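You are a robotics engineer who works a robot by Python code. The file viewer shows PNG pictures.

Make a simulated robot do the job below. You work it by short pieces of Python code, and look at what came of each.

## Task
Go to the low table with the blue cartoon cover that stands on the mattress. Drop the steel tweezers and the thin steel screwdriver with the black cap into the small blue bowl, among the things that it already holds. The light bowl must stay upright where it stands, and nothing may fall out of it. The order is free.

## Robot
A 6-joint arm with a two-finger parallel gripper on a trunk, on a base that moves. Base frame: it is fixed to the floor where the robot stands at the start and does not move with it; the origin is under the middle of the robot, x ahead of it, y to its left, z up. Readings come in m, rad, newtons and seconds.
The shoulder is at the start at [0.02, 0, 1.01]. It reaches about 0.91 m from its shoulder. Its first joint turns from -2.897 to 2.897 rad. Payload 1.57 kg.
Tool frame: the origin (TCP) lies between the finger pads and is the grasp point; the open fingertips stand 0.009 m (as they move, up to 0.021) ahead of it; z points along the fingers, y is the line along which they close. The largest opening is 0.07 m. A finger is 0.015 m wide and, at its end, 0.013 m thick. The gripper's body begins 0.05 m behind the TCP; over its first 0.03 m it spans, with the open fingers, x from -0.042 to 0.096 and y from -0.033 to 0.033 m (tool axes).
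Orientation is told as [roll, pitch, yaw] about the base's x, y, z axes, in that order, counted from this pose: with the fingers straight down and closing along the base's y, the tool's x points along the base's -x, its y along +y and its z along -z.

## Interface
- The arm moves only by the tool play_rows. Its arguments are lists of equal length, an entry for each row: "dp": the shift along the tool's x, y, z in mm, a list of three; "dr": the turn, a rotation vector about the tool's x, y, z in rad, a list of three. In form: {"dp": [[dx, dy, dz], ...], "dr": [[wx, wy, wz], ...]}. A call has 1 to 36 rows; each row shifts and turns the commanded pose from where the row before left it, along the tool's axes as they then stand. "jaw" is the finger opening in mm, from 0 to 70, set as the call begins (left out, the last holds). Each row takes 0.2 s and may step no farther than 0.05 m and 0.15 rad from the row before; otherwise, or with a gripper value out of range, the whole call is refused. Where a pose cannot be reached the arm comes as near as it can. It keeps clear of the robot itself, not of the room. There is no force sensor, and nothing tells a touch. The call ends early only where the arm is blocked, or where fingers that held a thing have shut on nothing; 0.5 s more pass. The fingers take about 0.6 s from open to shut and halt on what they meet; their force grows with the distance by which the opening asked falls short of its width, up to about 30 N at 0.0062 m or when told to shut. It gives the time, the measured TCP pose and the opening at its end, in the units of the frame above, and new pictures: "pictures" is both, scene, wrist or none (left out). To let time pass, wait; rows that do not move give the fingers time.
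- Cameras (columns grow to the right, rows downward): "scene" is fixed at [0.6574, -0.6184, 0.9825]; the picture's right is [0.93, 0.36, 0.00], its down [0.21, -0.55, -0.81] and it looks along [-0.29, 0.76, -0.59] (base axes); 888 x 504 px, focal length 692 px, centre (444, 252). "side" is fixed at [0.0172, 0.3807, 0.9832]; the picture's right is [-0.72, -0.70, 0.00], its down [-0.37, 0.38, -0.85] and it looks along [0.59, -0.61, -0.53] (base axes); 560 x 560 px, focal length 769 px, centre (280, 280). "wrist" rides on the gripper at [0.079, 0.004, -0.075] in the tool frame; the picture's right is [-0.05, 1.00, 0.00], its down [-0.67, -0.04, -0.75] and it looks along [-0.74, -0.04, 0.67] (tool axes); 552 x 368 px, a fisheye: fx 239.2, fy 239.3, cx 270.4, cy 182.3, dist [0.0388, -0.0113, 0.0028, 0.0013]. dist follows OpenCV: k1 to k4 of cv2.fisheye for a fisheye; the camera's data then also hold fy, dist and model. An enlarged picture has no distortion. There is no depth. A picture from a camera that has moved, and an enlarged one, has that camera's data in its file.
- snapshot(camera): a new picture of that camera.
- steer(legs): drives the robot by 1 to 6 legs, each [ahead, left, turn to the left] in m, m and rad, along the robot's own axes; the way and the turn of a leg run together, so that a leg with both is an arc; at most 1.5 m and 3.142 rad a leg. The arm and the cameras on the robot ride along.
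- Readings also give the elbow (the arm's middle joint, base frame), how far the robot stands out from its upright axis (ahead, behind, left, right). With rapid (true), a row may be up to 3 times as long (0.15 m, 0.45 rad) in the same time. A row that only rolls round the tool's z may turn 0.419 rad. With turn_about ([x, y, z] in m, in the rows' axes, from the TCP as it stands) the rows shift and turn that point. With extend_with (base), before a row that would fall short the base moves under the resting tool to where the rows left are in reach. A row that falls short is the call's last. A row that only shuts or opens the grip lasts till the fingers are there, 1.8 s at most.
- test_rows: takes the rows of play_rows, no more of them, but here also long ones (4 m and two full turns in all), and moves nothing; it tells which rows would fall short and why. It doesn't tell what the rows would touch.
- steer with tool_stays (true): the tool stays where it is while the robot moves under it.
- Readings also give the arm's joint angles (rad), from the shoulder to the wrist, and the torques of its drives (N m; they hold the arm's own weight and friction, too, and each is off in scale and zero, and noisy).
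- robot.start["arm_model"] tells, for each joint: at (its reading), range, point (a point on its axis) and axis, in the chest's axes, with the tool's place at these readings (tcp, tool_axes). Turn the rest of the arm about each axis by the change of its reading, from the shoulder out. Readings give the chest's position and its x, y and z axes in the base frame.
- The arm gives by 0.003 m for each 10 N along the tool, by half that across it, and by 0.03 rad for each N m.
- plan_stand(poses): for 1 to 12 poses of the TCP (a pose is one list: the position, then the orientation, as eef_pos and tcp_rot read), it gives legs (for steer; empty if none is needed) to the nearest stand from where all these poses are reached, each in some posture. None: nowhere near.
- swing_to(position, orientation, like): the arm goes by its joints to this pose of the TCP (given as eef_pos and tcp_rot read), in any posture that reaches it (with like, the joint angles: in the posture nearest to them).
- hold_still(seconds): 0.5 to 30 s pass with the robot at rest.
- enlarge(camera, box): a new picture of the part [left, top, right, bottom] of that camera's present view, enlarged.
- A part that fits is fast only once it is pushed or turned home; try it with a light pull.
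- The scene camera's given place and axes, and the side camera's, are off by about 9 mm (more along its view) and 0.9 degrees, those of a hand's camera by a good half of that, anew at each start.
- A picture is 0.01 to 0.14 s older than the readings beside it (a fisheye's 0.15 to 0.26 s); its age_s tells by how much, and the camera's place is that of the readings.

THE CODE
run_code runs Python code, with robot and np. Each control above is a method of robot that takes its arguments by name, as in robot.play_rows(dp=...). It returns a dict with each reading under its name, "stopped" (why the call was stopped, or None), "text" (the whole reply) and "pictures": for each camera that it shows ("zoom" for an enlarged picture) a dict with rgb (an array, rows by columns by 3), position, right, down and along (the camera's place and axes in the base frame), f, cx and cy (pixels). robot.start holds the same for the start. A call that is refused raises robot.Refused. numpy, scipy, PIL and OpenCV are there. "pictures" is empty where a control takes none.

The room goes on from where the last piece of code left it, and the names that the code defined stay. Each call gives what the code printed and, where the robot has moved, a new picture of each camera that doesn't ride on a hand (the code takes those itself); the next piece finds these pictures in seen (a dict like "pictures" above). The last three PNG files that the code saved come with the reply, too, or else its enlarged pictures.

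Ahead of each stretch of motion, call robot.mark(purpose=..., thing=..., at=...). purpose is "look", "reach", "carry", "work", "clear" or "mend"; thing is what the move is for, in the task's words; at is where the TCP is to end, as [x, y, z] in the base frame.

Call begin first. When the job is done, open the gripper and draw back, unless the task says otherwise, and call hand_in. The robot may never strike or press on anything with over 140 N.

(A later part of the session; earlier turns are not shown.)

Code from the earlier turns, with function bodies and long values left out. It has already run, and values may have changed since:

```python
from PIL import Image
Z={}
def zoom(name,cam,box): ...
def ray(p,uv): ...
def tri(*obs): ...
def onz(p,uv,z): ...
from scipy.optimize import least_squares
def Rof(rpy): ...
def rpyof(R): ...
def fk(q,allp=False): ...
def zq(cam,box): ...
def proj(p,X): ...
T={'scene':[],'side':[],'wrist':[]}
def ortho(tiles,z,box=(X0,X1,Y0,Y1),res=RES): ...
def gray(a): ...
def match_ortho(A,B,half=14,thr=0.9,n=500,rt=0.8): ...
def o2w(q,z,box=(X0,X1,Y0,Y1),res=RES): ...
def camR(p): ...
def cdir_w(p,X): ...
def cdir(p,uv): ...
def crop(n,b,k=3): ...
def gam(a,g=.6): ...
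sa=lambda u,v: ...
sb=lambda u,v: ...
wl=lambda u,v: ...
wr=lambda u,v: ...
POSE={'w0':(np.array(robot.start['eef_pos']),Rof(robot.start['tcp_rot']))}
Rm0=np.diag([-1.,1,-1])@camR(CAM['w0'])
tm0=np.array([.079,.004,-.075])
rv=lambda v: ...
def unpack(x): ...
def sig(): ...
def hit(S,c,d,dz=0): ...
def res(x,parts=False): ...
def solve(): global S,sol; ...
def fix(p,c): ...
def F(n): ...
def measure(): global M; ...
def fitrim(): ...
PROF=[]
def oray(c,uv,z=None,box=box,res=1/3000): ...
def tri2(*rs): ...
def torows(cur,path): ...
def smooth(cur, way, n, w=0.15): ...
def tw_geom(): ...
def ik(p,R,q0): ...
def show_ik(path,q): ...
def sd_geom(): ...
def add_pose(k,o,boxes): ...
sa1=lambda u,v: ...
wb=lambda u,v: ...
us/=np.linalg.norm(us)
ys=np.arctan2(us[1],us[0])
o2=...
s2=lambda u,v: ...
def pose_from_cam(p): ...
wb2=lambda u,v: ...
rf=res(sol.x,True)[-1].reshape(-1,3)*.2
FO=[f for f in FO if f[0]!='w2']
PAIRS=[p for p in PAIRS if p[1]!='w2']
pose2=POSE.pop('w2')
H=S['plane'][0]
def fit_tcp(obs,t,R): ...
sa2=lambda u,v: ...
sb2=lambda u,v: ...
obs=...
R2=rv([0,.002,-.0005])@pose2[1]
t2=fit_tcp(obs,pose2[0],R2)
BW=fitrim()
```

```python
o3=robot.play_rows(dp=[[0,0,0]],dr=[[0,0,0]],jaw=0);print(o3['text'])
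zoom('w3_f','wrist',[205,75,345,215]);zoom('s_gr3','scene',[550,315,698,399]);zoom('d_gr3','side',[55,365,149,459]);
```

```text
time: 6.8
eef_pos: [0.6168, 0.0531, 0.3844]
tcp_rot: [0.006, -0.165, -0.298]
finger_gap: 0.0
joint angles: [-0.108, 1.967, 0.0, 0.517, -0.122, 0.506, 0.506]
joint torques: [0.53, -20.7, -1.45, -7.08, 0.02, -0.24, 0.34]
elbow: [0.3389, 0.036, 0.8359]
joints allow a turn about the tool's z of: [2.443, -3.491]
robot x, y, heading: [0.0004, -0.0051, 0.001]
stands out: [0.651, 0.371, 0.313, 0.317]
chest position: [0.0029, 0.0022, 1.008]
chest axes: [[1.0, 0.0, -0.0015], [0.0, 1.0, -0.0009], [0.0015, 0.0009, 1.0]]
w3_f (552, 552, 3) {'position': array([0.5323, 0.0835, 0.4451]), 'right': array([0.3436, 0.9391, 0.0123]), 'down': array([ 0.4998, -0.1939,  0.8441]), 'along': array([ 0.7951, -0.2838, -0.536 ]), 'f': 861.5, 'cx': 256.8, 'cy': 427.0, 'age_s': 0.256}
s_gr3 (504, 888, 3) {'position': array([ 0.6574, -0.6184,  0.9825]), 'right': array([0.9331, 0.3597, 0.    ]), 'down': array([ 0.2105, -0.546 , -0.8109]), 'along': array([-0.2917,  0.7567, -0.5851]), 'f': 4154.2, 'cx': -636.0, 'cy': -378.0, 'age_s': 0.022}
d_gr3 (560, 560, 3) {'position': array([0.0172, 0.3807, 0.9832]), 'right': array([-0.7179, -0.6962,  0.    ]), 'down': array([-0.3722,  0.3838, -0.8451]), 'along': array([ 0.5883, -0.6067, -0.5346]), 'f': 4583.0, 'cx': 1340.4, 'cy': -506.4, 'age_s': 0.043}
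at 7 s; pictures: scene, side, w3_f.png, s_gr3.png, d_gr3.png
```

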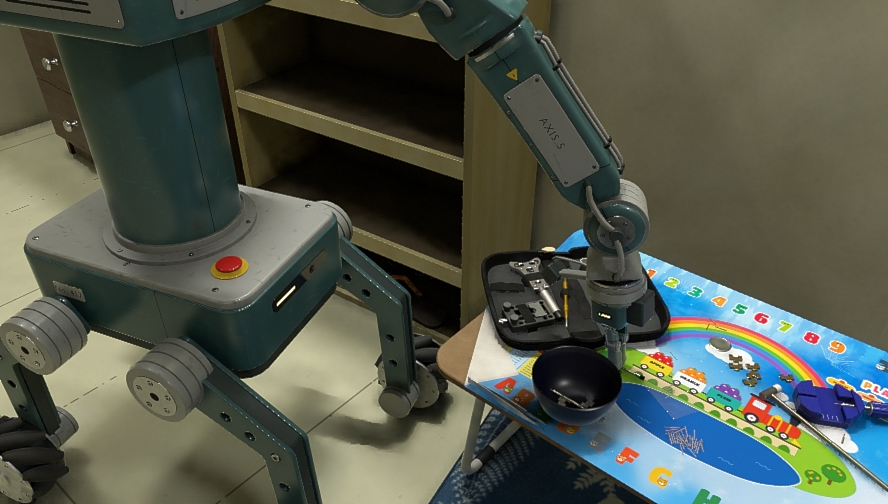

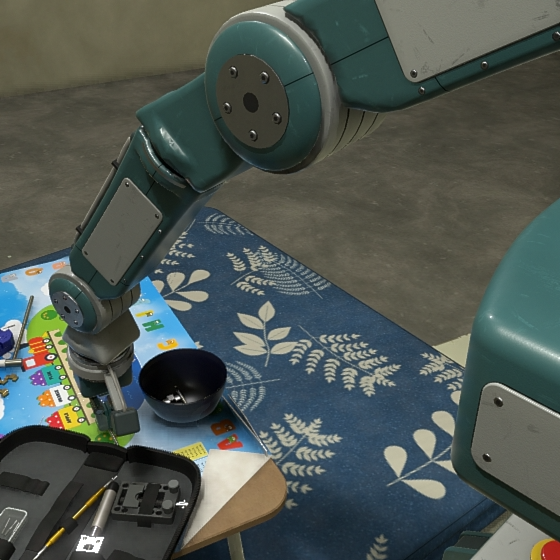

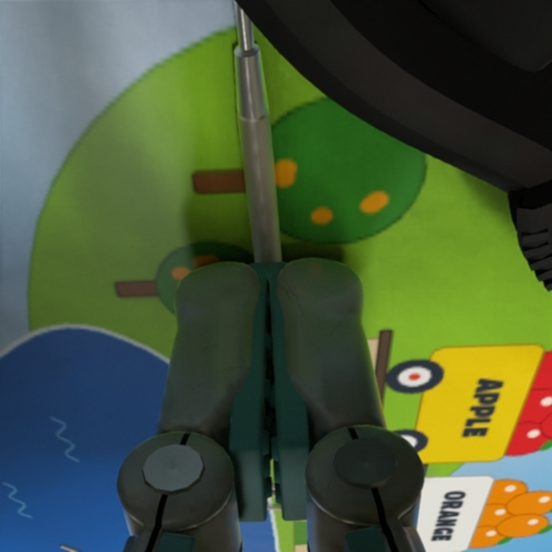

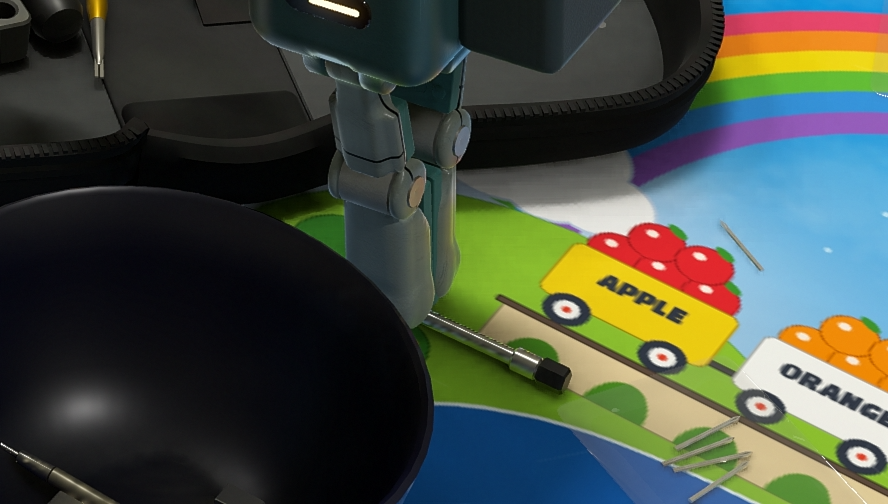

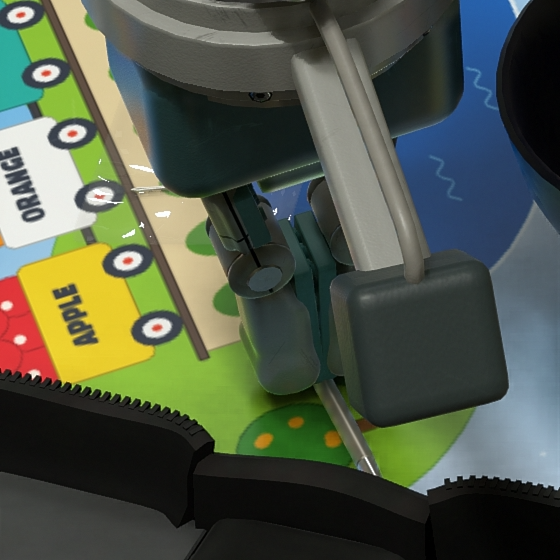

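```python
print(pose_from_cam(Z['w3_f'])[0],rpyof(pose_from_cam(Z['w3_f'])[1]))
cur=(t2,R2)
Rn=Rof([0,rpyof(R2)[1]+0.035,ys])
near=t2+R2@np.array([.0072,0,.0188])
tn=near-0.001*us-[0,0,.0017]-Rn@np.array([.0072,0,.0188])
p=[cur]+smooth(cur,[(tn,rpyof(Rn))],3);p+=[p[-1]]
q=show_ik([cur,p[-1]],o2['joint angles'])
r=torows(cur,p);tx=robot.test_rows(**r)['text'];print(tx,tn)
if tx.startswith('every'):
    robot.mark(purpose='mend',thing='thin steel screwdriver with the black cap',at=tn.tolist())
    o4=robot.play_rows(**r,jaw=14);print(o4['text'])
    zoom('w4_f','wrist',[205,75,345,215]);zoom('s_gr4','scene',[550,315,698,399]);zoom('d_gr4','side',[55,365,149,459])
    pc=pose_from_cam(Z['w4_f']);print(pc[0],rpyof(pc[1]))
    Image.fromarray(gam(np.hstack([crop('s_gr2',(290,80,500,340)),crop('s_gr4',(290,80,500,340))]))).save('a.png')
    Image.fromarray(gam(np.hstack([crop('d_gr2',(150,220,350,450)),crop('d_gr4',(150,220,350,450))]))).save('b.png')
    Image.fromarray(gam(np.hstack([Z['w2_f']['rgb'],Z['w4_f']['rgb']]),.8)).save('c.png')
```

```text
[0.61759282 0.05329564 0.38431488] [ 0.00360544 -0.16759131 -0.29911522]
[0.618 0.052 0.362] [-0.11  1.97  0.51 -0.14  0.51  0.53] 0.0
[0.617 0.053 0.36 ] [-0.11  2.03  0.39 -0.09  0.6   0.48] 0.0
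every row is in reach [0.614723   0.0535635  0.38050432]
time: 8.2
eef_pos: [0.6161, 0.0538, 0.3814]
tcp_rot: [0.001, -0.133, -0.29]
finger_gap: 0.014
joint angles: [-0.105, 2.021, 0.0, 0.405, -0.091, 0.593, 0.468]
joint torques: [0.48, -22.93, -1.49, -8.62, 0.04, -0.54, 0.37]
elbow: [0.3286, 0.0354, 0.8177]
joints allow a turn about the tool's z of: [2.443, -3.491]
robot x, y, heading: [0.0004, -0.0051, 0.001]
stands out: [0.652, 0.371, 0.313, 0.317]
chest position: [0.0031, 0.0022, 1.008]
chest axes: [[1.0, 0.0, -0.0016], [0.0, 1.0, -0.0009], [0.0016, 0.0009, 1.0]]
w4_f (552, 552, 3) {'position': array([0.5314, 0.083 , 0.4462]), 'right': array([0.3361, 0.9419, 0.007 ]), 'down': array([ 0.5291, -0.1949,  0.8258]), 'along': array([ 0.7792, -0.2738, -0.5638]), 'f': 861.5, 'cx': 256.8, 'cy': 427.0, 'age_s': 0.255}
s_gr4 (504, 888, 3) {'position': array([ 0.6574, -0.6184,  0.9825]), 'right': array([0.9331, 0.3597, 0.    ]), 'down': array([ 0.2105, -0.546 , -0.8109]), 'along': array([-0.2917,  0.7567, -0.5851]), 'f': 4154.2, 'cx': -636.0, 'cy': -378.0, 'age_s': 0.022}
d_gr4 (560, 560, 3) {'position': array([0.0172, 0.3807, 0.9832]), 'right': array([-0.7179, -0.6962,  0.    ]), 'down': array([-0.3722,  0.3838, -0.8451]), 'along': array([ 0.5883, -0.6067, -0.5346]), 'f': 4583.0, 'cx': 1340.4, 'cy': -506.4, 'age_s': 0.042}
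[0.61487632 0.05389077 0.38243202] [-0.00001029 -0.13405983 -0.29025738]
at 8 s; pictures: scene, side, a.png, b.png, c.png
```

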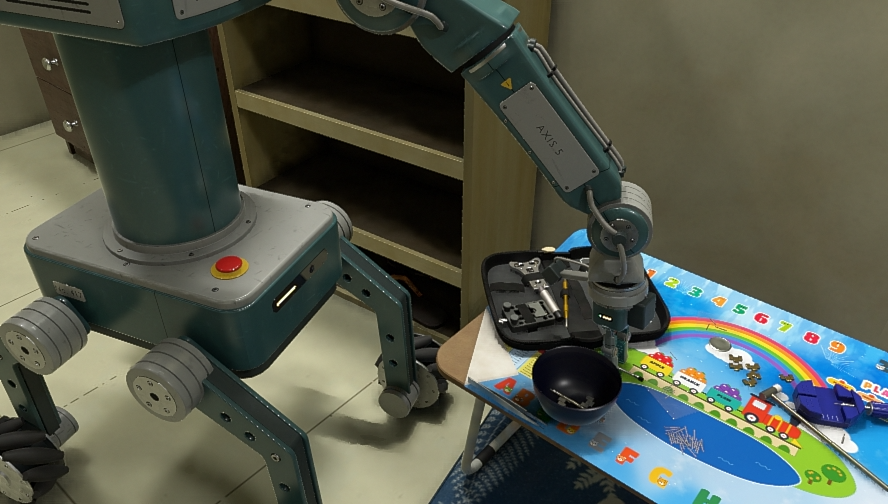

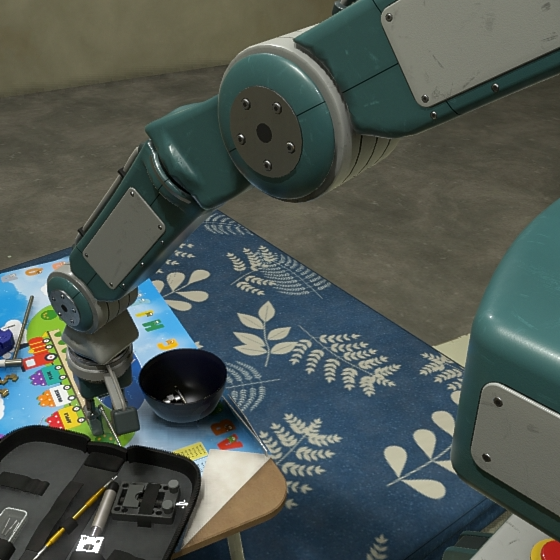

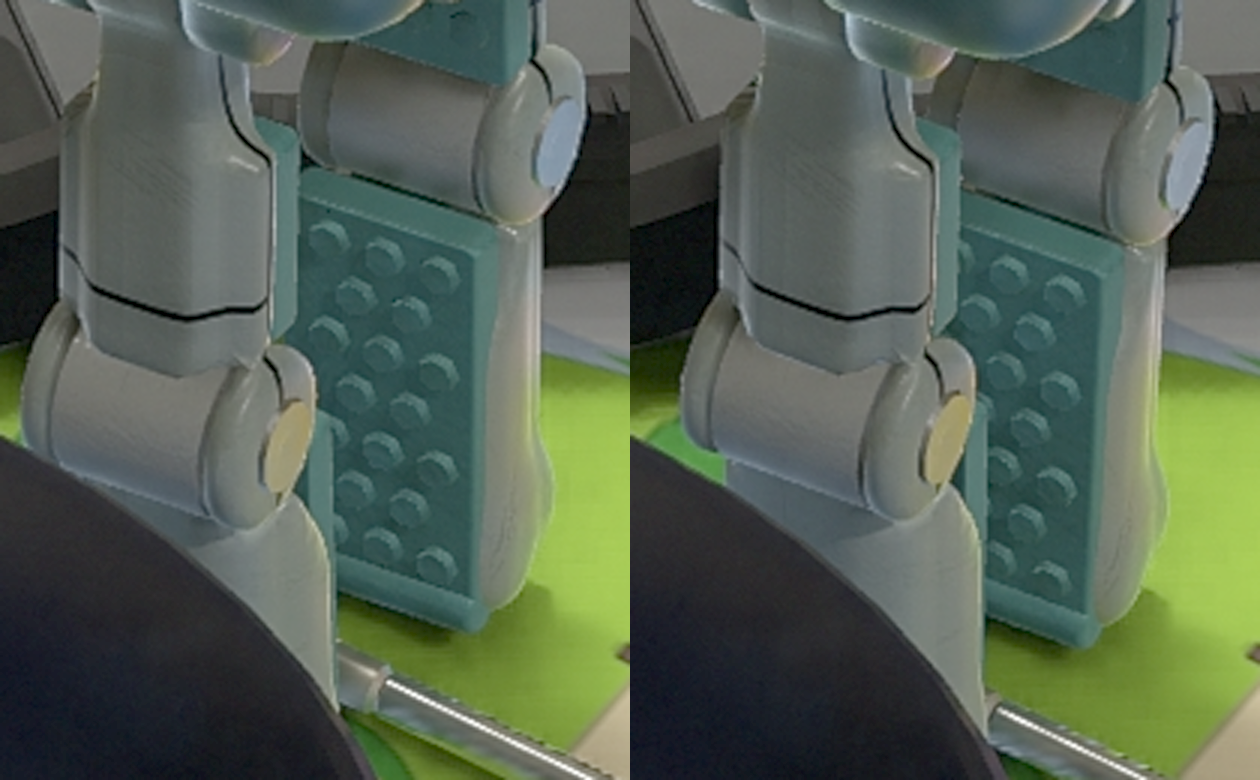

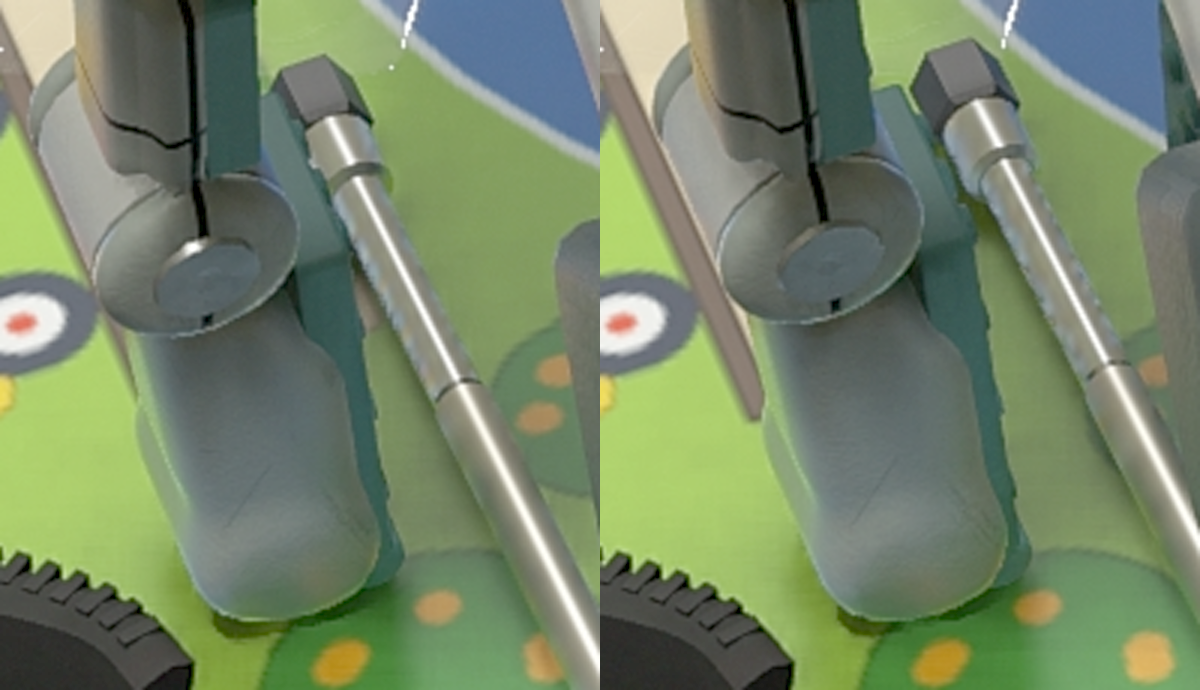

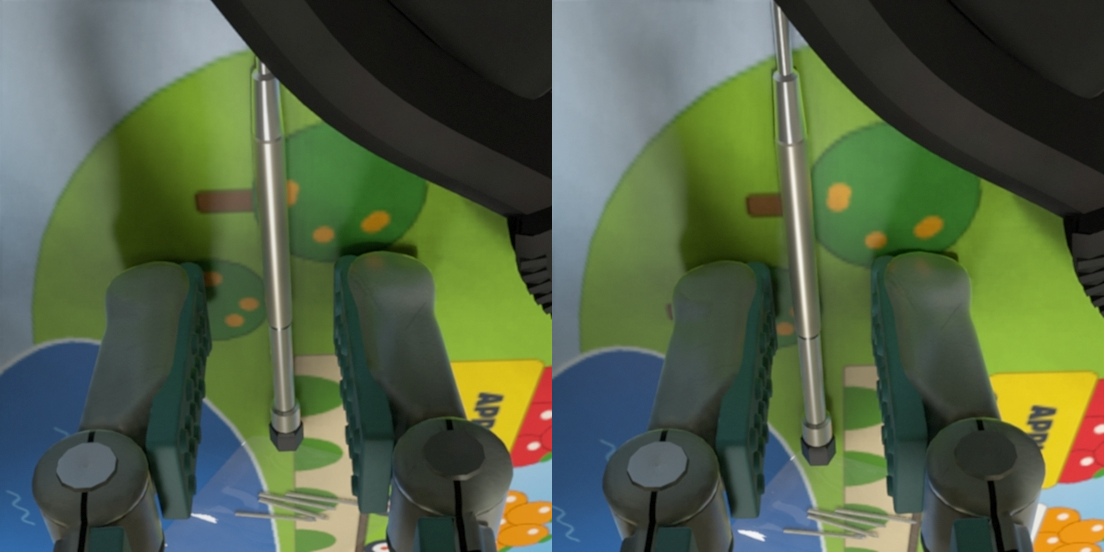

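```python
o5=robot.play_rows(dp=[[0,0,0]],dr=[[0,0,0]],jaw=1.0);print(o5['text'])
zoom('w5_f','wrist',[205,75,345,215]);zoom('s_gr5','scene',[550,315,698,399]);zoom('d_gr5','side',[55,365,149,459])
pc=pose_from_cam(Z['w5_f']);print(pc[0],rpyof(pc[1]))
```

```text
time: 9.0
eef_pos: [0.6165, 0.0543, 0.3815]
tcp_rot: [-0.002, -0.129, -0.288]
finger_gap: 0.004
joint angles: [-0.106, 2.035, 0.0, 0.375, -0.089, 0.614, 0.464]
joint torques: [0.72, -21.7, -1.38, -7.97, -0.11, -0.3, 0.37]
elbow: [0.3263, 0.0336, 0.8137]
joints allow a turn about the tool's z of: [2.443, -3.491]
robot x, y, heading: [0.0004, -0.0051, 0.001]
stands out: [0.652, 0.371, 0.313, 0.317]
chest position: [0.003, 0.0023, 1.008]
chest axes: [[1.0, 0.0, -0.0015], [0.0, 1.0, -0.0009], [0.0015, 0.0009, 1.0]]
w5_f (552, 552, 3) {'position': array([0.5325, 0.0831, 0.4459]), 'right': array([0.336 , 0.9418, 0.0055]), 'down': array([ 0.5303, -0.1941,  0.8253]), 'along': array([ 0.7783, -0.2744, -0.5647]), 'f': 861.5, 'cx': 256.8, 'cy': 427.0, 'age_s': 0.255}
s_gr5 (504, 888, 3) {'position': array([ 0.6574, -0.6184,  0.9825]), 'right': array([0.9331, 0.3597, 0.    ]), 'down': array([ 0.2105, -0.546 , -0.8109]), 'along': array([-0.2917,  0.7567, -0.5851]), 'f': 4154.2, 'cx': -636.0, 'cy': -378.0, 'age_s': 0.021}
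d_gr5 (560, 560, 3) {'position': array([0.0172, 0.3807, 0.9832]), 'right': array([-0.7179, -0.6962,  0.    ]), 'down': array([-0.3722,  0.3838, -0.8451]), 'along': array([ 0.5883, -0.6067, -0.5346]), 'f': 4583.0, 'cx': 1340.4, 'cy': -506.4, 'age_s': 0.042}
[0.61588169 0.05392497 0.38203834] [-0.00143792 -0.1329337  -0.29006547]
at 9 s; pictures: scene, side, w5_f.png, s_gr5.png, d_gr5.png
```

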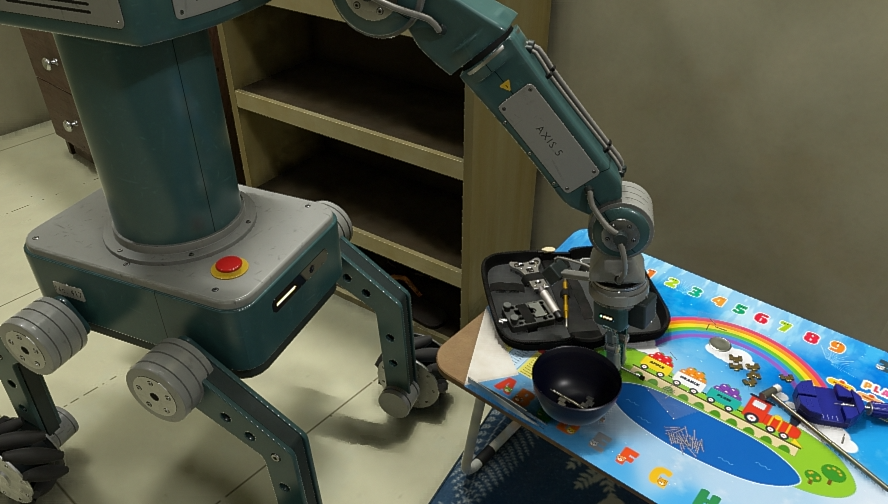

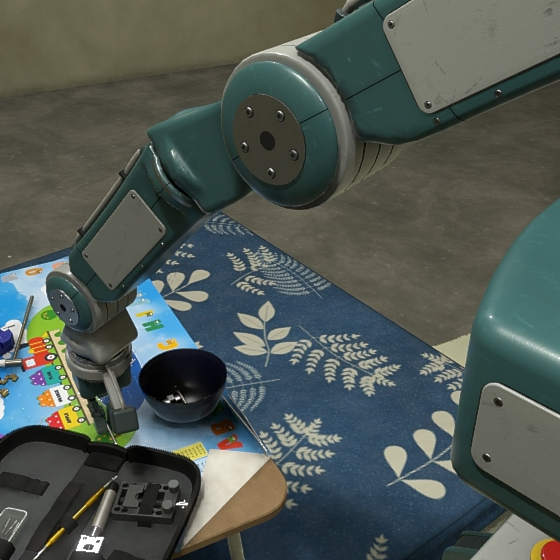

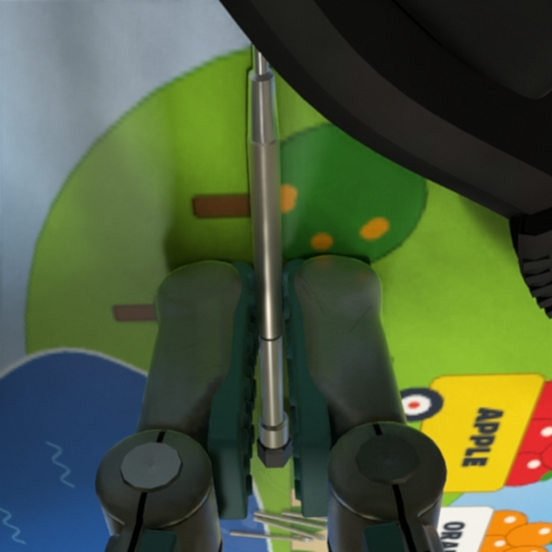

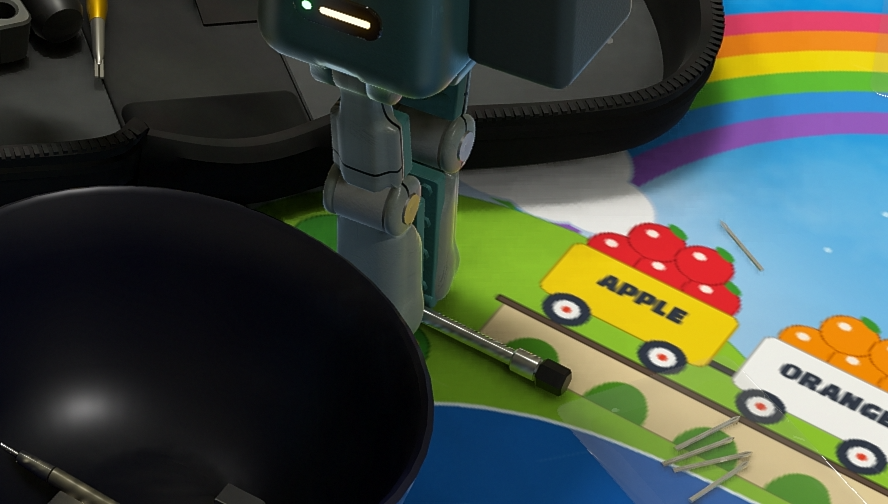

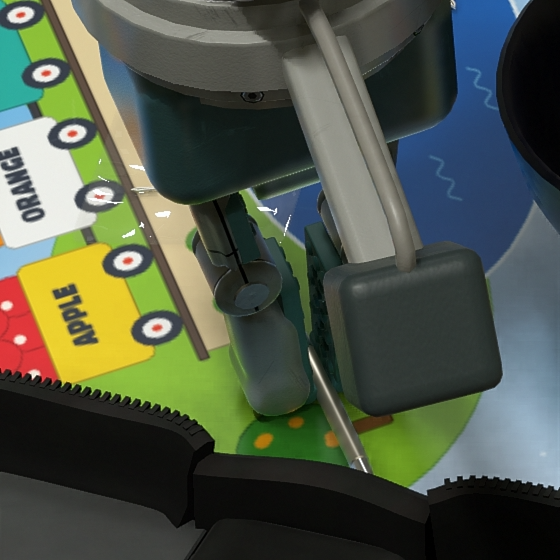

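```python
t5,R5=pc[0]-[0,0,.0004],rv([0,.002,-.0005])@pc[1]
tipw=onz(F('w0_a'),(334,346),H+.002);capw=onz(F('w1_sd'),(538/2,1015/2),H+.003)+0.003*us
sd_t=[R5.T@(x-t5)*[1,0,1] for x in (tipw,capw)];print(sd_t,np.linalg.norm(tipw-capw))
Cb=np.array([BW[0],BW[1],H])
yd,pd=-1.05,0.23
ud=np.array([np.cos(yd),np.sin(yd),0]);nd=np.array([-np.sin(yd),np.cos(yd),0]);Rd=Rof([0,pd,yd])
drop=Cb+0.0365*ud-0.003*nd+[0,0,.023]-Rd@sd_t[1]
print('drop',drop,'tip',drop+Rd@sd_t[0]-Cb)
above=drop+[0,0,.043]
cur=(tn,Rn)
p=smooth(cur,[(tn+0.004*us+[0,0,.025],rpyof(Rn)),(tn+[.002,-.008,.068],[0,-.11,ys-.04]),(np.array([.598,-.005,.466]),[0,.1,-.8]),(above,[0,pd,yd])],16,w=.08)
q=show_ik(p+[(drop,Rd)],o5['joint angles'])
for t,R in p: print([(round(float(np.linalg.norm((t+R@e-Cb)[:2])),3),round(float((t+R@e)[2]-H),3)) for e in sd_t])
r=torows(cur,p);print(np.linalg.norm(r['dr'],axis=1).max())
tx=robot.test_rows(**torows(cur,p+[(drop,Rd)]))['text'];print(tx)
if tx.startswith('every'):
    robot.mark(purpose='carry',thing='thin steel screwdriver with the black cap',at=drop.tolist())
    o6=robot.play_rows(**r);print(o6['text'])
    zoom('w6_f','wrist',[165,20,385,240]);zoom('s_gr6','scene',[470,305,690,430]);zoom('d_gr6','side',[120,300,250,430])
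    pc=pose_from_cam(Z['w6_f']);print(pc[0],rpyof(pc[1]),'aim',above)
```

```text
[array([0.04813782, 0.        , 0.0128318 ]), array([-0.03924817,  0.        ,  0.02333988])] 0.08801936750753847
drop [ 0.58203437 -0.03874823  0.4152975 ] tip [-0.02558467  0.03857286  0.05315341]
[0.618 0.053 0.361] [-0.11  2.02  0.41 -0.09  0.59  0.48] 0.0
[0.619 0.053 0.367] [-0.11  1.98  0.47 -0.1   0.57  0.48] 0.0
[0.62  0.052 0.375] [-0.11  1.94  0.54 -0.1   0.54  0.49] 0.0
[0.621 0.051 0.386] [-0.11  1.88  0.63 -0.11  0.51  0.49] 0.0
[0.621 0.05  0.402] [-0.1   1.81  0.73 -0.11  0.48  0.5 ] 0.0
[0.62  0.048 0.419] [-0.1   1.74  0.82 -0.11  0.47  0.51] 0.0
[0.618 0.043 0.43 ] [-0.09  1.71  0.86 -0.09  0.48  0.52] 0.0
[0.614 0.034 0.436] [-0.07  1.69  0.87 -0.06  0.53  0.56] 0.0
[0.608 0.02  0.441] [-0.04  1.69  0.86 -0.    0.59  0.61] 0.0
[0.601 0.006 0.444] [0.   1.69 0.85 0.06 0.65 0.66] 0.0
[ 0.595 -0.006  0.445] [0.04 1.69 0.84 0.12 0.69 0.69] 0.0
[ 0.59  -0.016  0.444] [0.07 1.7  0.83 0.17 0.72 0.7 ] 0.0
[ 0.586 -0.024  0.442] [0.09 1.71 0.82 0.21 0.74 0.71] 0.0
[ 0.582 -0.03   0.44 ] [0.11 1.71 0.82 0.24 0.76 0.71] 0.0
[ 0.58  -0.033  0.438] [0.13 1.72 0.81 0.26 0.77 0.72] 0.0
[ 0.58  -0.035  0.438] [0.13 1.72 0.81 0.26 0.77 0.72] 0.0
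[ 0.58  -0.035  0.395] [0.13 1.92 0.52 0.24 0.86 0.75] 0.0
[(0.102, 0.002), (0.105, 0.004)]
[(0.101, 0.008), (0.105, 0.009)]
[(0.101, 0.016), (0.106, 0.017)]
[(0.1, 0.027), (0.106, 0.029)]
[(0.099, 0.043), (0.105, 0.044)]
[(0.097, 0.061), (0.102, 0.061)]
[(0.095, 0.072), (0.097, 0.071)]
[(0.089, 0.081), (0.084, 0.076)]
[(0.082, 0.089), (0.067, 0.078)]
[(0.073, 0.095), (0.05, 0.079)]
[(0.066, 0.098), (0.039, 0.078)]
[(0.059, 0.099), (0.033, 0.075)]
[(0.053, 0.098), (0.032, 0.072)]
[(0.049, 0.097), (0.034, 0.069)]
[(0.047, 0.096), (0.036, 0.067)]
[(0.046, 0.096), (0.037, 0.066)]
0.15468590404566376
every row is in reach
Traceback (most recent call last):
  File "code27", line 19, in <module>
    o6=robot.play_rows(**r);print(o6['text'])
Refused: row 10 steps farther than a row can; nothing moved
at 9 s; pictures: scene, side
```

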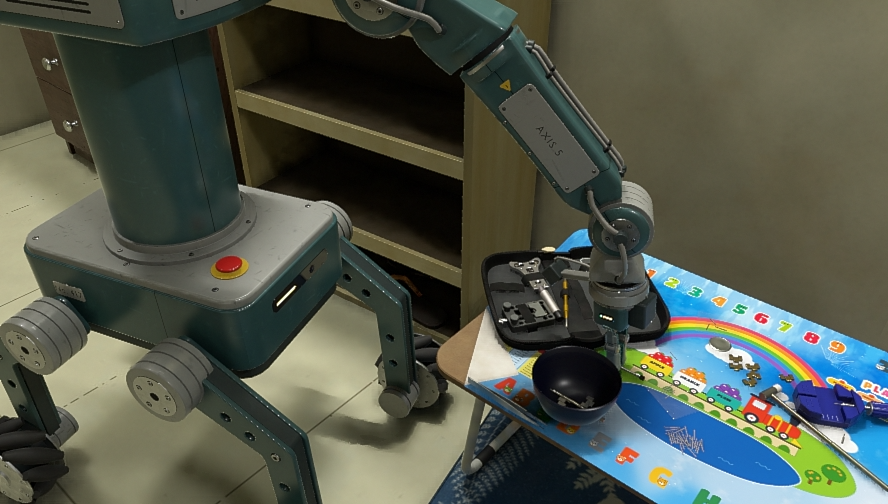

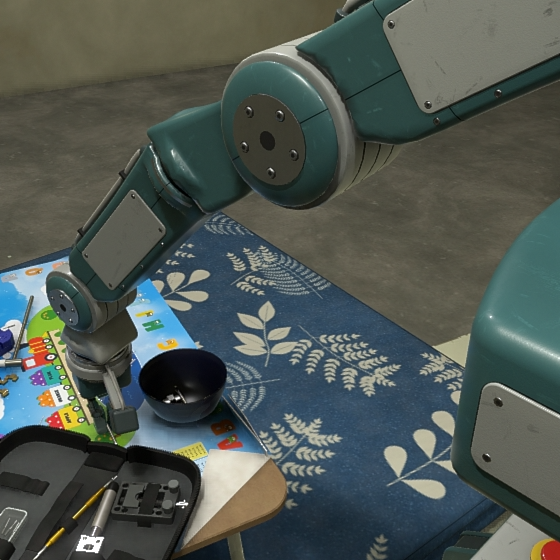

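```python
p=smooth(cur,[(tn+0.004*us+[0,0,.025],rpyof(Rn)),(tn+[.002,-.008,.068],[0,-.11,ys-.04]),(np.array([.598,-.005,.466]),[0,.1,-.8]),(above,[0,pd,yd])],18,w=.08)
r=torows(cur,p)
robot.mark(purpose='carry',thing='thin steel screwdriver with the black cap',at=drop.tolist())
o6=robot.play_rows(**r);print(o6['text'])
zoom('w6_f','wrist',[165,20,385,240]);zoom('s_gr6','scene',[470,305,690,430]);zoom('d_gr6','side',[120,300,250,430])
pc=pose_from_cam(Z['w6_f']);print(pc[0],rpyof(pc[1]),'aim',above)
```

```text
time: 13.1
eef_pos: [0.5829, -0.0388, 0.458]
tcp_rot: [-0.001, 0.231, -1.043]
finger_gap: 0.004
joint angles: [0.131, 1.724, 0.0, 0.806, 0.262, 0.773, 0.707]
joint torques: [0.23, -25.49, -1.4, -7.9, 0.08, 0.16, 0.43]
elbow: [0.3721, -0.0462, 0.9167]
joints allow a turn about the tool's z of: [2.269, -3.665]
robot x, y, heading: [0.0004, -0.0051, 0.001]
stands out: [0.662, 0.37, 0.313, 0.317]
chest position: [0.0031, -0.0008, 1.0086]
chest axes: [[1.0, 0.0, -0.0018], [0.0, 1.0, -0.0003], [0.0018, 0.0003, 1.0]]
w6_f (552, 552, 3) {'position': array([0.5559, 0.0133, 0.5493]), 'right': array([ 0.8875,  0.4606, -0.0152]), 'down': array([ 0.3855, -0.7239,  0.5721]), 'along': array([ 0.2525, -0.5136, -0.82  ]), 'f': 475.2, 'cx': 262.2, 'cy': 418.1, 'age_s': 0.236}
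s_gr6 (504, 888, 3) {'position': array([ 0.6574, -0.6184,  0.9825]), 'right': array([0.9331, 0.3597, 0.    ]), 'down': array([ 0.2105, -0.546 , -0.8109]), 'along': array([-0.2917,  0.7567, -0.5851]), 'f': 2791.6, 'cx': -104.4, 'cy': -213.7, 'age_s': 0.036}
d_gr6 (560, 560, 3) {'position': array([0.0172, 0.3807, 0.9832]), 'right': array([-0.7179, -0.6962,  0.    ]), 'down': array([-0.3722,  0.3838, -0.8451]), 'along': array([ 0.5883, -0.6067, -0.5346]), 'f': 3313.9, 'cx': 689.2, 'cy': -86.2, 'age_s': 0.023}
[ 0.58249542 -0.04053689  0.45832597] [-0.0032142   0.22919343 -1.04127355] aim [ 0.58203437 -0.03874823  0.4582975 ]
at 13 s; pictures: scene, side, w6_f.png, s_gr6.png, d_gr6.png
```

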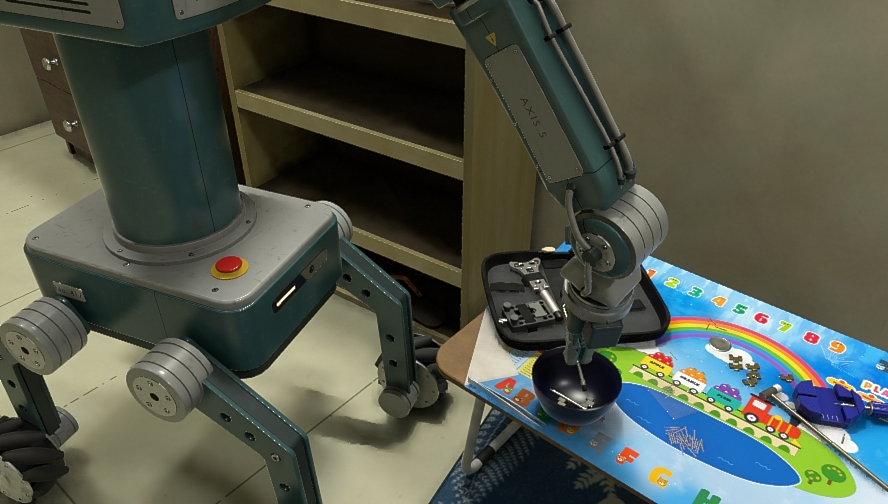

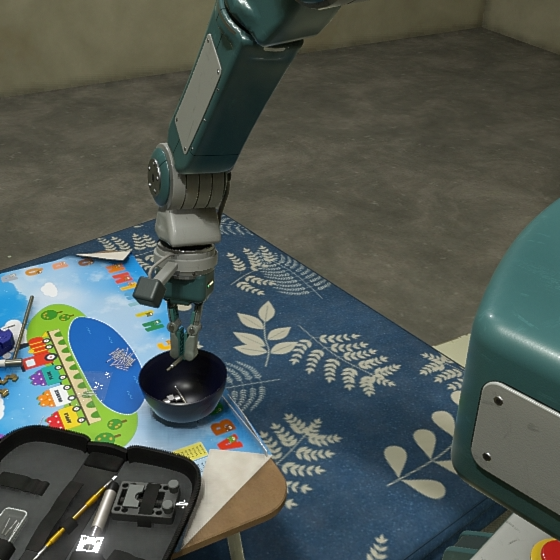

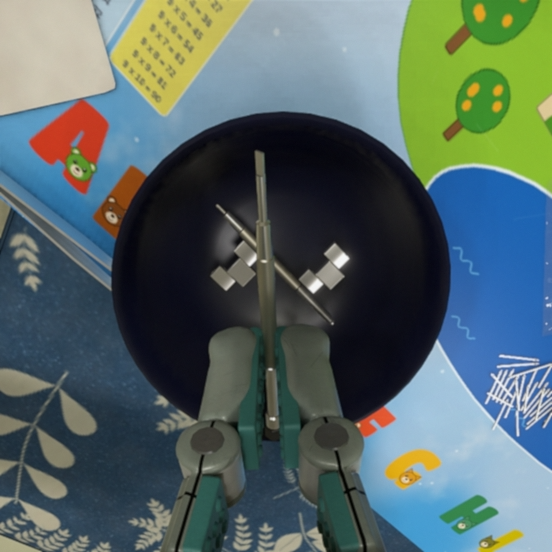

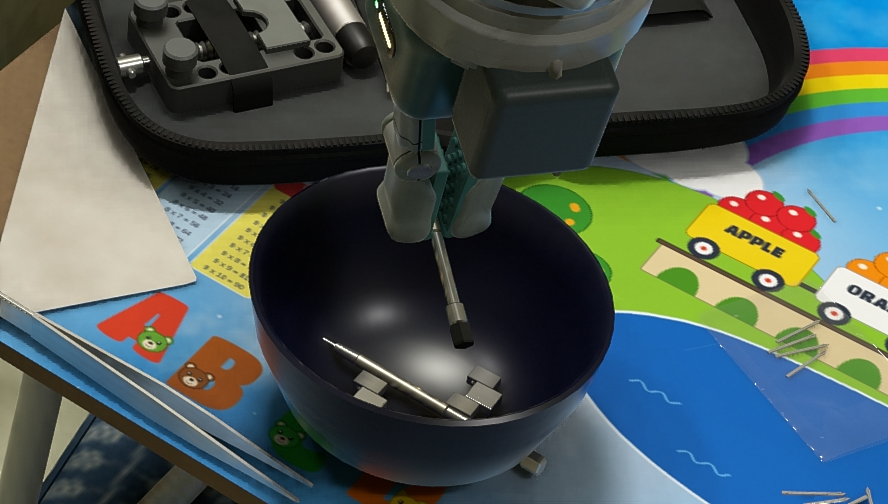

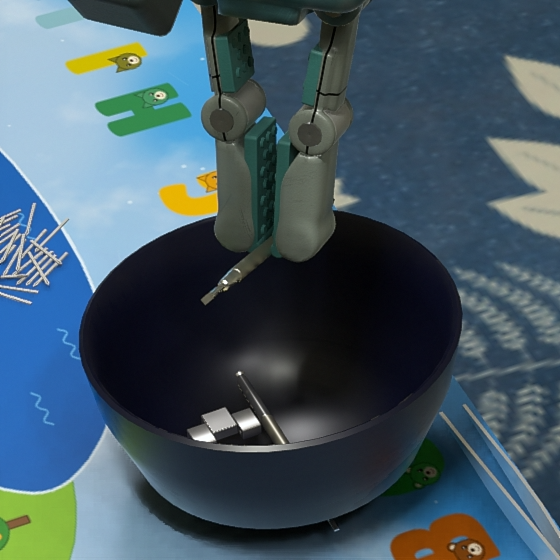

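```python
def setw(k,p):
    t,R=pose_from_cam(p);S['T'+k]=(t,R);S[k]=(t+R@S['mount'][0],R@S['mount'][1]);return t,R
t6,R6=setw('w6',Z['w6_f'])
tip6,e=tri((F('w6_f'),(260,151)),(F('d_gr6'),(203,302)));print('tip',tip6-Cb,e,'expected',t6+R6@sd_t[0]-Cb)
def onplane(p,uv,x0,n):
    o,d=ray(p,uv);return o+d*((x0-o)@n)/(d@n)
print('cap end px expected',proj(F('s_gr6'),t6+R6@sd_t[1]),'seen (463,341)')
print('knuckles side',[proj(F('d_gr6'),t6+R6@np.array([.009,s*.0127,-.0173])).round() for s in (1,-1)],'seen (219,120),(309,134)')
print('rim by wrist',[round(float(np.linalg.norm((onz(F('w6_f'),uv,BW[2])-Cb)[:2])),4) for uv in ((280,112),(111,275),(450,260),(160,395),(400,390))])
print('contents',[(onz(F('w6_f'),uv,H+.006)-Cb).round(3) for uv in ((217,205),(333,324),(337,255),(311,282),(222,279),(247,252))])
```

```text
tip [-0.02581335  0.03886325  0.09480189] [np.float64(0.0006830398344445261), np.float64(0.0006830398344445537)] expected [-0.02553457  0.03654443  0.09614178]
cap end px expected [464.45554583 348.20468439] seen (463,341)
knuckles side [array([224., 119.]), array([315., 133.])] seen (219,120),(309,134)
rim by wrist [0.0503, 0.0522, 0.0503, 0.0531, 0.0507]
contents [array([-0.03 ,  0.008,  0.006]), array([ 0.031, -0.012,  0.006]), array([0.018, 0.013, 0.006]), array([ 0.014, -0.001,  0.006]), array([-0.017, -0.016,  0.006]), array([-0.013, -0.002,  0.006])]
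at 13 s; pictures: none, as the robot has not moved
```

```python
drop=drop+0.0008*ud
cur=(above,Rd)
p=smooth(cur,[(drop,[0,pd,yd])],7)
o7=robot.play_rows(**torows(cur,p));print(o7['text'][:120],o7['stopped'])
if o7['stopped'] is None:
    robot.mark(purpose='clear',thing='thin steel screwdriver with the black cap',at=drop.tolist())
    o8=robot.play_rows(dp=[[0,0,0]],dr=[[0,0,0]],jaw=18);print(o8['text'])
zoom('w8_f','wrist',[150,20,400,270]);zoom('s_gr8','scene',[470,315,690,440]);zoom('d_gr8','side',[120,310,250,440]);
```

```text
time: 15.1
eef_pos: [0.5824, -0.0393, 0.4151]
tcp_rot: [-0.001, 0.231, -1.043]
finger_gap: 0.004
joint angles: [0.133, 1 None
time: 15.6
eef_pos: [0.5821, -0.0395, 0.4152]
tcp_rot: [-0.003, 0.231, -1.043]
finger_gap: 0.018
joint angles: [0.133, 1.922, 0.0, 0.508, 0.237, 0.869, 0.74]
joint torques: [0.5, -24.73, -1.47, -7.98, 0.18, 0.11, 0.41]
elbow: [0.3435, -0.0471, 0.8512]
joints allow a turn about the tool's z of: [2.269, -3.665]
robot x, y, heading: [0.0004, -0.0051, 0.001]
stands out: [0.661, 0.37, 0.313, 0.317]
chest position: [0.0031, -0.0008, 1.0086]
chest axes: [[1.0, 0.0, -0.0018], [0.0, 1.0, -0.0004], [0.0018, 0.0004, 1.0]]
w8_f (552, 552, 3) {'position': array([0.5558, 0.014 , 0.5066]), 'right': array([ 0.8878,  0.4601, -0.015 ]), 'down': array([ 0.3848, -0.7239,  0.5726]), 'along': array([ 0.2526, -0.5141, -0.8197]), 'f': 407.6, 'cx': 263.3, 'cy': 370.6, 'age_s': 0.252}
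s_gr8 (504, 888, 3) {'position': array([ 0.6574, -0.6184,  0.9825]), 'right': array([0.9331, 0.3597, 0.    ]), 'down': array([ 0.2105, -0.546 , -0.8109]), 'along': array([-0.2917,  0.7567, -0.5851]), 'f': 2791.6, 'cx': -104.4, 'cy': -254.0, 'age_s': 0.051}
d_gr8 (560, 560, 3) {'position': array([0.0172, 0.3807, 0.9832]), 'right': array([-0.7179, -0.6962,  0.    ]), 'down': array([-0.3722,  0.3838, -0.8451]), 'along': array([ 0.5883, -0.6067, -0.5346]), 'f': 3313.9, 'cx': 689.2, 'cy': -129.2, 'age_s': 0.039}
at 16 s; pictures: scene, side, w8_f.png, s_gr8.png, d_gr8.png
```

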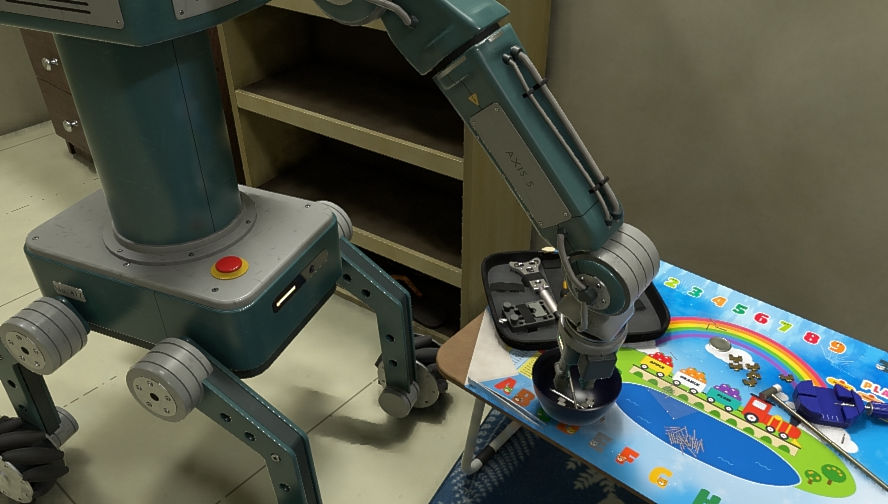

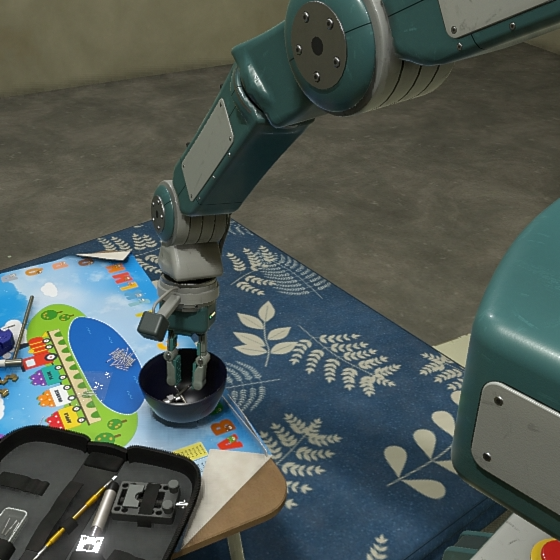

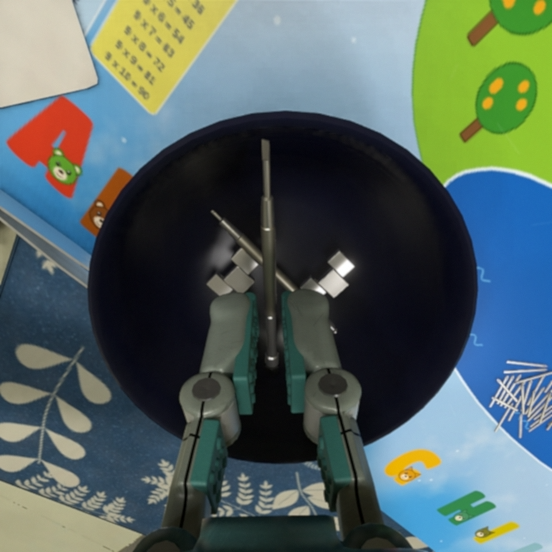

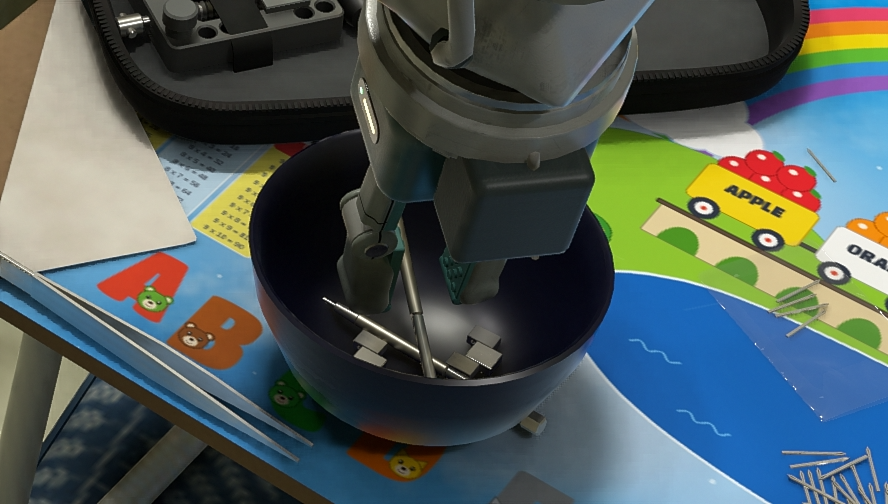

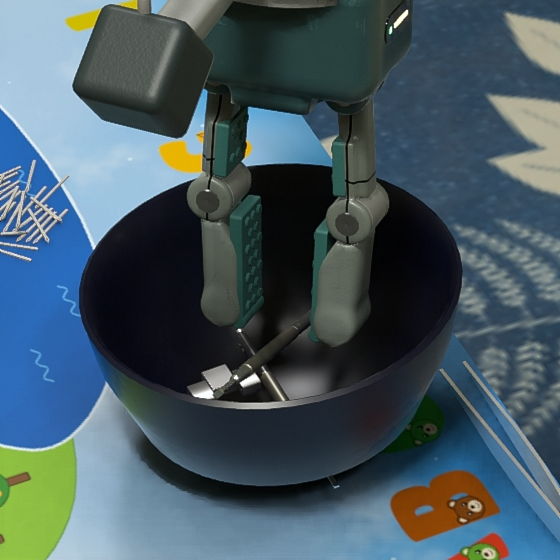

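```python
butt,ut,L,yt=tw_geom();print(butt,ut,L,yt)
PT_=0.12;Rt_=Rof([0,PT_,yt])
gt=butt+0.042*ut-Rt_[:,2]*0.017
gt[2]=H+0.0015-(Rt_@np.array([-.0075,0,.0206]))[2]
cur=(drop,Rd)
p=smooth(cur,[(drop+[-.001,0,.03],[0,pd-.01,yd+.02]),(np.array([.55,-.046,.46]),[0,.18,-.72]),(gt+[0.003,0,.062],[0,PT_,yt-.04]),(gt+[0,0,.03],[0,PT_,yt]),(gt,[0,PT_,yt])],20,w=.08)
q=show_ik(p,o8['joint angles'])
def finger_pts(gap):
    return np.array([[x,s*y,z] for x in (-.009,.009) for s in (1,-1) for y,z in ((gap/2,.021),(gap/2+.013,.021),(gap/2+.013,0),(gap/2+.018,-.012),(gap/2+.018,-.024))]+[[x,y,-.05] for x in (-.042,.025) for y in (-.033,0,.033)]+[[.088,y,-.06] for y in (-.012,.02)]+[[.11,y,-.08] for y in (-.012,.02)])
PR=np.array([(z*1.02,r*1.013-.001) for z,r in PROF]);PR=np.c_[np.linspace(0,.05,51),np.interp(np.linspace(0,.05,51),PR[:,0],PR[:,1])]
def bowl_clear(X):
    d=np.atleast_2d(X)-Cb;a=np.c_[d[:,2],np.linalg.norm(d[:,:2],axis=1)];return np.linalg.norm(a[:,None]-PR[None],axis=2).min()-.0013
cl=[bowl_clear(t+finger_pts(.018)@R.T) for t,R in p];print(np.round(cl,3))
r=torows(cur,p);print(np.linalg.norm(r['dr'],axis=1).max())
tx=robot.test_rows(**r)['text'];print(tx)
if tx.startswith('every') and min(cl)>.008:
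    robot.mark(purpose='reach',thing='steel tweezers',at=gt.tolist())
    o9=robot.play_rows(**r);print(o9['text'])
    zoom('w9_f','wrist',[185,35,365,235]);zoom('s_gr9','scene',[440,330,640,444]);zoom('d_gr9','side',[135,335,285,485])
    t9,R9=setw('w9',Z['w9_f']);print(t9,rpyof(R9),'aim',gt)
```

```text
[ 0.45413681 -0.04570471  0.36599699] [ 0.9537127  -0.30071929  0.        ] 0.11405931968680301 -0.3054467606556758
[ 0.58  -0.035  0.396] [0.13 1.91 0.53 0.24 0.86 0.75] 0.0
[ 0.58  -0.035  0.401] [0.13 1.88 0.57 0.24 0.84 0.74] 0.0
[ 0.58  -0.035  0.408] [0.13 1.85 0.63 0.25 0.82 0.73] 0.0
[ 0.58  -0.035  0.416] [0.13 1.81 0.69 0.25 0.8  0.72] 0.0
[ 0.579 -0.036  0.424] [0.13 1.77 0.75 0.25 0.78 0.71] 0.0
[ 0.575 -0.036  0.43 ] [0.13 1.74 0.81 0.24 0.75 0.68] 0.0
[ 0.565 -0.039  0.436] [0.12 1.69 0.9  0.21 0.71 0.59] 0.0
[ 0.551 -0.042  0.439] [0.12 1.65 0.99 0.18 0.66 0.48] 0.0
[ 0.538 -0.046  0.439] [0.12 1.62 1.07 0.15 0.61 0.4 ] 0.0
[ 0.523 -0.051  0.436] [0.12 1.59 1.15 0.12 0.54 0.31] 0.0
[ 0.508 -0.055  0.432] [0.13 1.58 1.22 0.09 0.47 0.22] 0.0
[ 0.498 -0.058  0.427] [0.13 1.58 1.25 0.07 0.43 0.17] 0.0
[ 0.496 -0.058  0.419] [0.13 1.6  1.24 0.06 0.42 0.14] 0.0
[ 0.494 -0.058  0.405] [0.13 1.64 1.2  0.05 0.42 0.13] 0.0
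[ 0.494 -0.058  0.392] [0.13 1.68 1.15 0.05 0.43 0.13] 0.0
[ 0.494 -0.058  0.382] [0.13 1.71 1.11 0.05 0.44 0.13] 0.0
[ 0.494 -0.058  0.373] [0.13 1.74 1.08 0.05 0.45 0.13] 0.0
[ 0.494 -0.058  0.367] [0.13 1.76 1.05 0.05 0.45 0.13] 0.0
[ 0.494 -0.058  0.364] [0.13 1.77 1.04 0.05 0.46 0.13] 0.0
[ 0.494 -0.058  0.363] [0.13 1.77 1.03 0.05 0.46 0.13] 0.0
[0.019 0.02  0.022 0.023 0.025 0.026 0.025 0.026 0.025 0.023 0.02  0.022 0.021 0.022 0.02  0.017 0.016 0.015 0.015 0.015]
0.1281203827098696
every row is in reach
time: 20.1
eef_pos: [0.4958, -0.0611, 0.3835]
tcp_rot: [0.001, 0.126, -0.302]
finger_gap: 0.018
joint angles: [0.134, 1.777, 0.0, 1.025, 0.049, 0.466, 0.12]
joint torques: [0.62, -23.59, -1.39, -5.35, 0.04, -0.08, 0.36]
elbow: [0.3626, -0.0468, 0.8982]
joints allow a turn about the tool's z of: [2.793, -3.142]
robot x, y, heading: [0.0004, -0.0051, 0.001]
stands out: [0.57, 0.37, 0.313, 0.317]
chest position: [0.003, -0.0008, 1.0086]
chest axes: [[1.0, 0.0, -0.0017], [0.0, 1.0, -0.0003], [0.0017, 0.0003, 1.0]]
w9_f (552, 552, 3) {'position': array([ 0.4297, -0.0354,  0.4678]), 'right': array([ 0.345 ,  0.9386, -0.006 ]), 'down': array([ 0.7115, -0.2574,  0.6538]), 'along': array([ 0.6122, -0.2298, -0.7566]), 'f': 568.3, 'cx': 261.5, 'cy': 418.4, 'age_s': 0.233}
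s_gr9 (504, 888, 3) {'position': array([ 0.6574, -0.6184,  0.9825]), 'right': array([0.9331, 0.3597, 0.    ]), 'down': array([ 0.2105, -0.546 , -0.8109]), 'along': array([-0.2917,  0.7567, -0.5851]), 'f': 3061.0, 'cx': 19.6, 'cy': -344.8, 'age_s': 0.033}
d_gr9 (560, 560, 3) {'position': array([0.0172, 0.3807, 0.9832]), 'right': array([-0.7179, -0.6962,  0.    ]), 'down': array([-0.3722,  0.3838, -0.8451]), 'along': array([ 0.5883, -0.6067, -0.5346]), 'f': 2872.0, 'cx': 541.3, 'cy': -205.3, 'age_s': 0.053}
[ 0.49446265 -0.05953839  0.38350802] [ 0.00072102  0.12536236 -0.29964768] aim [ 0.49613365 -0.05894691  0.38347424]
at 20 s; pictures: scene, side, w9_f.png, s_gr9.png, d_gr9.png
```

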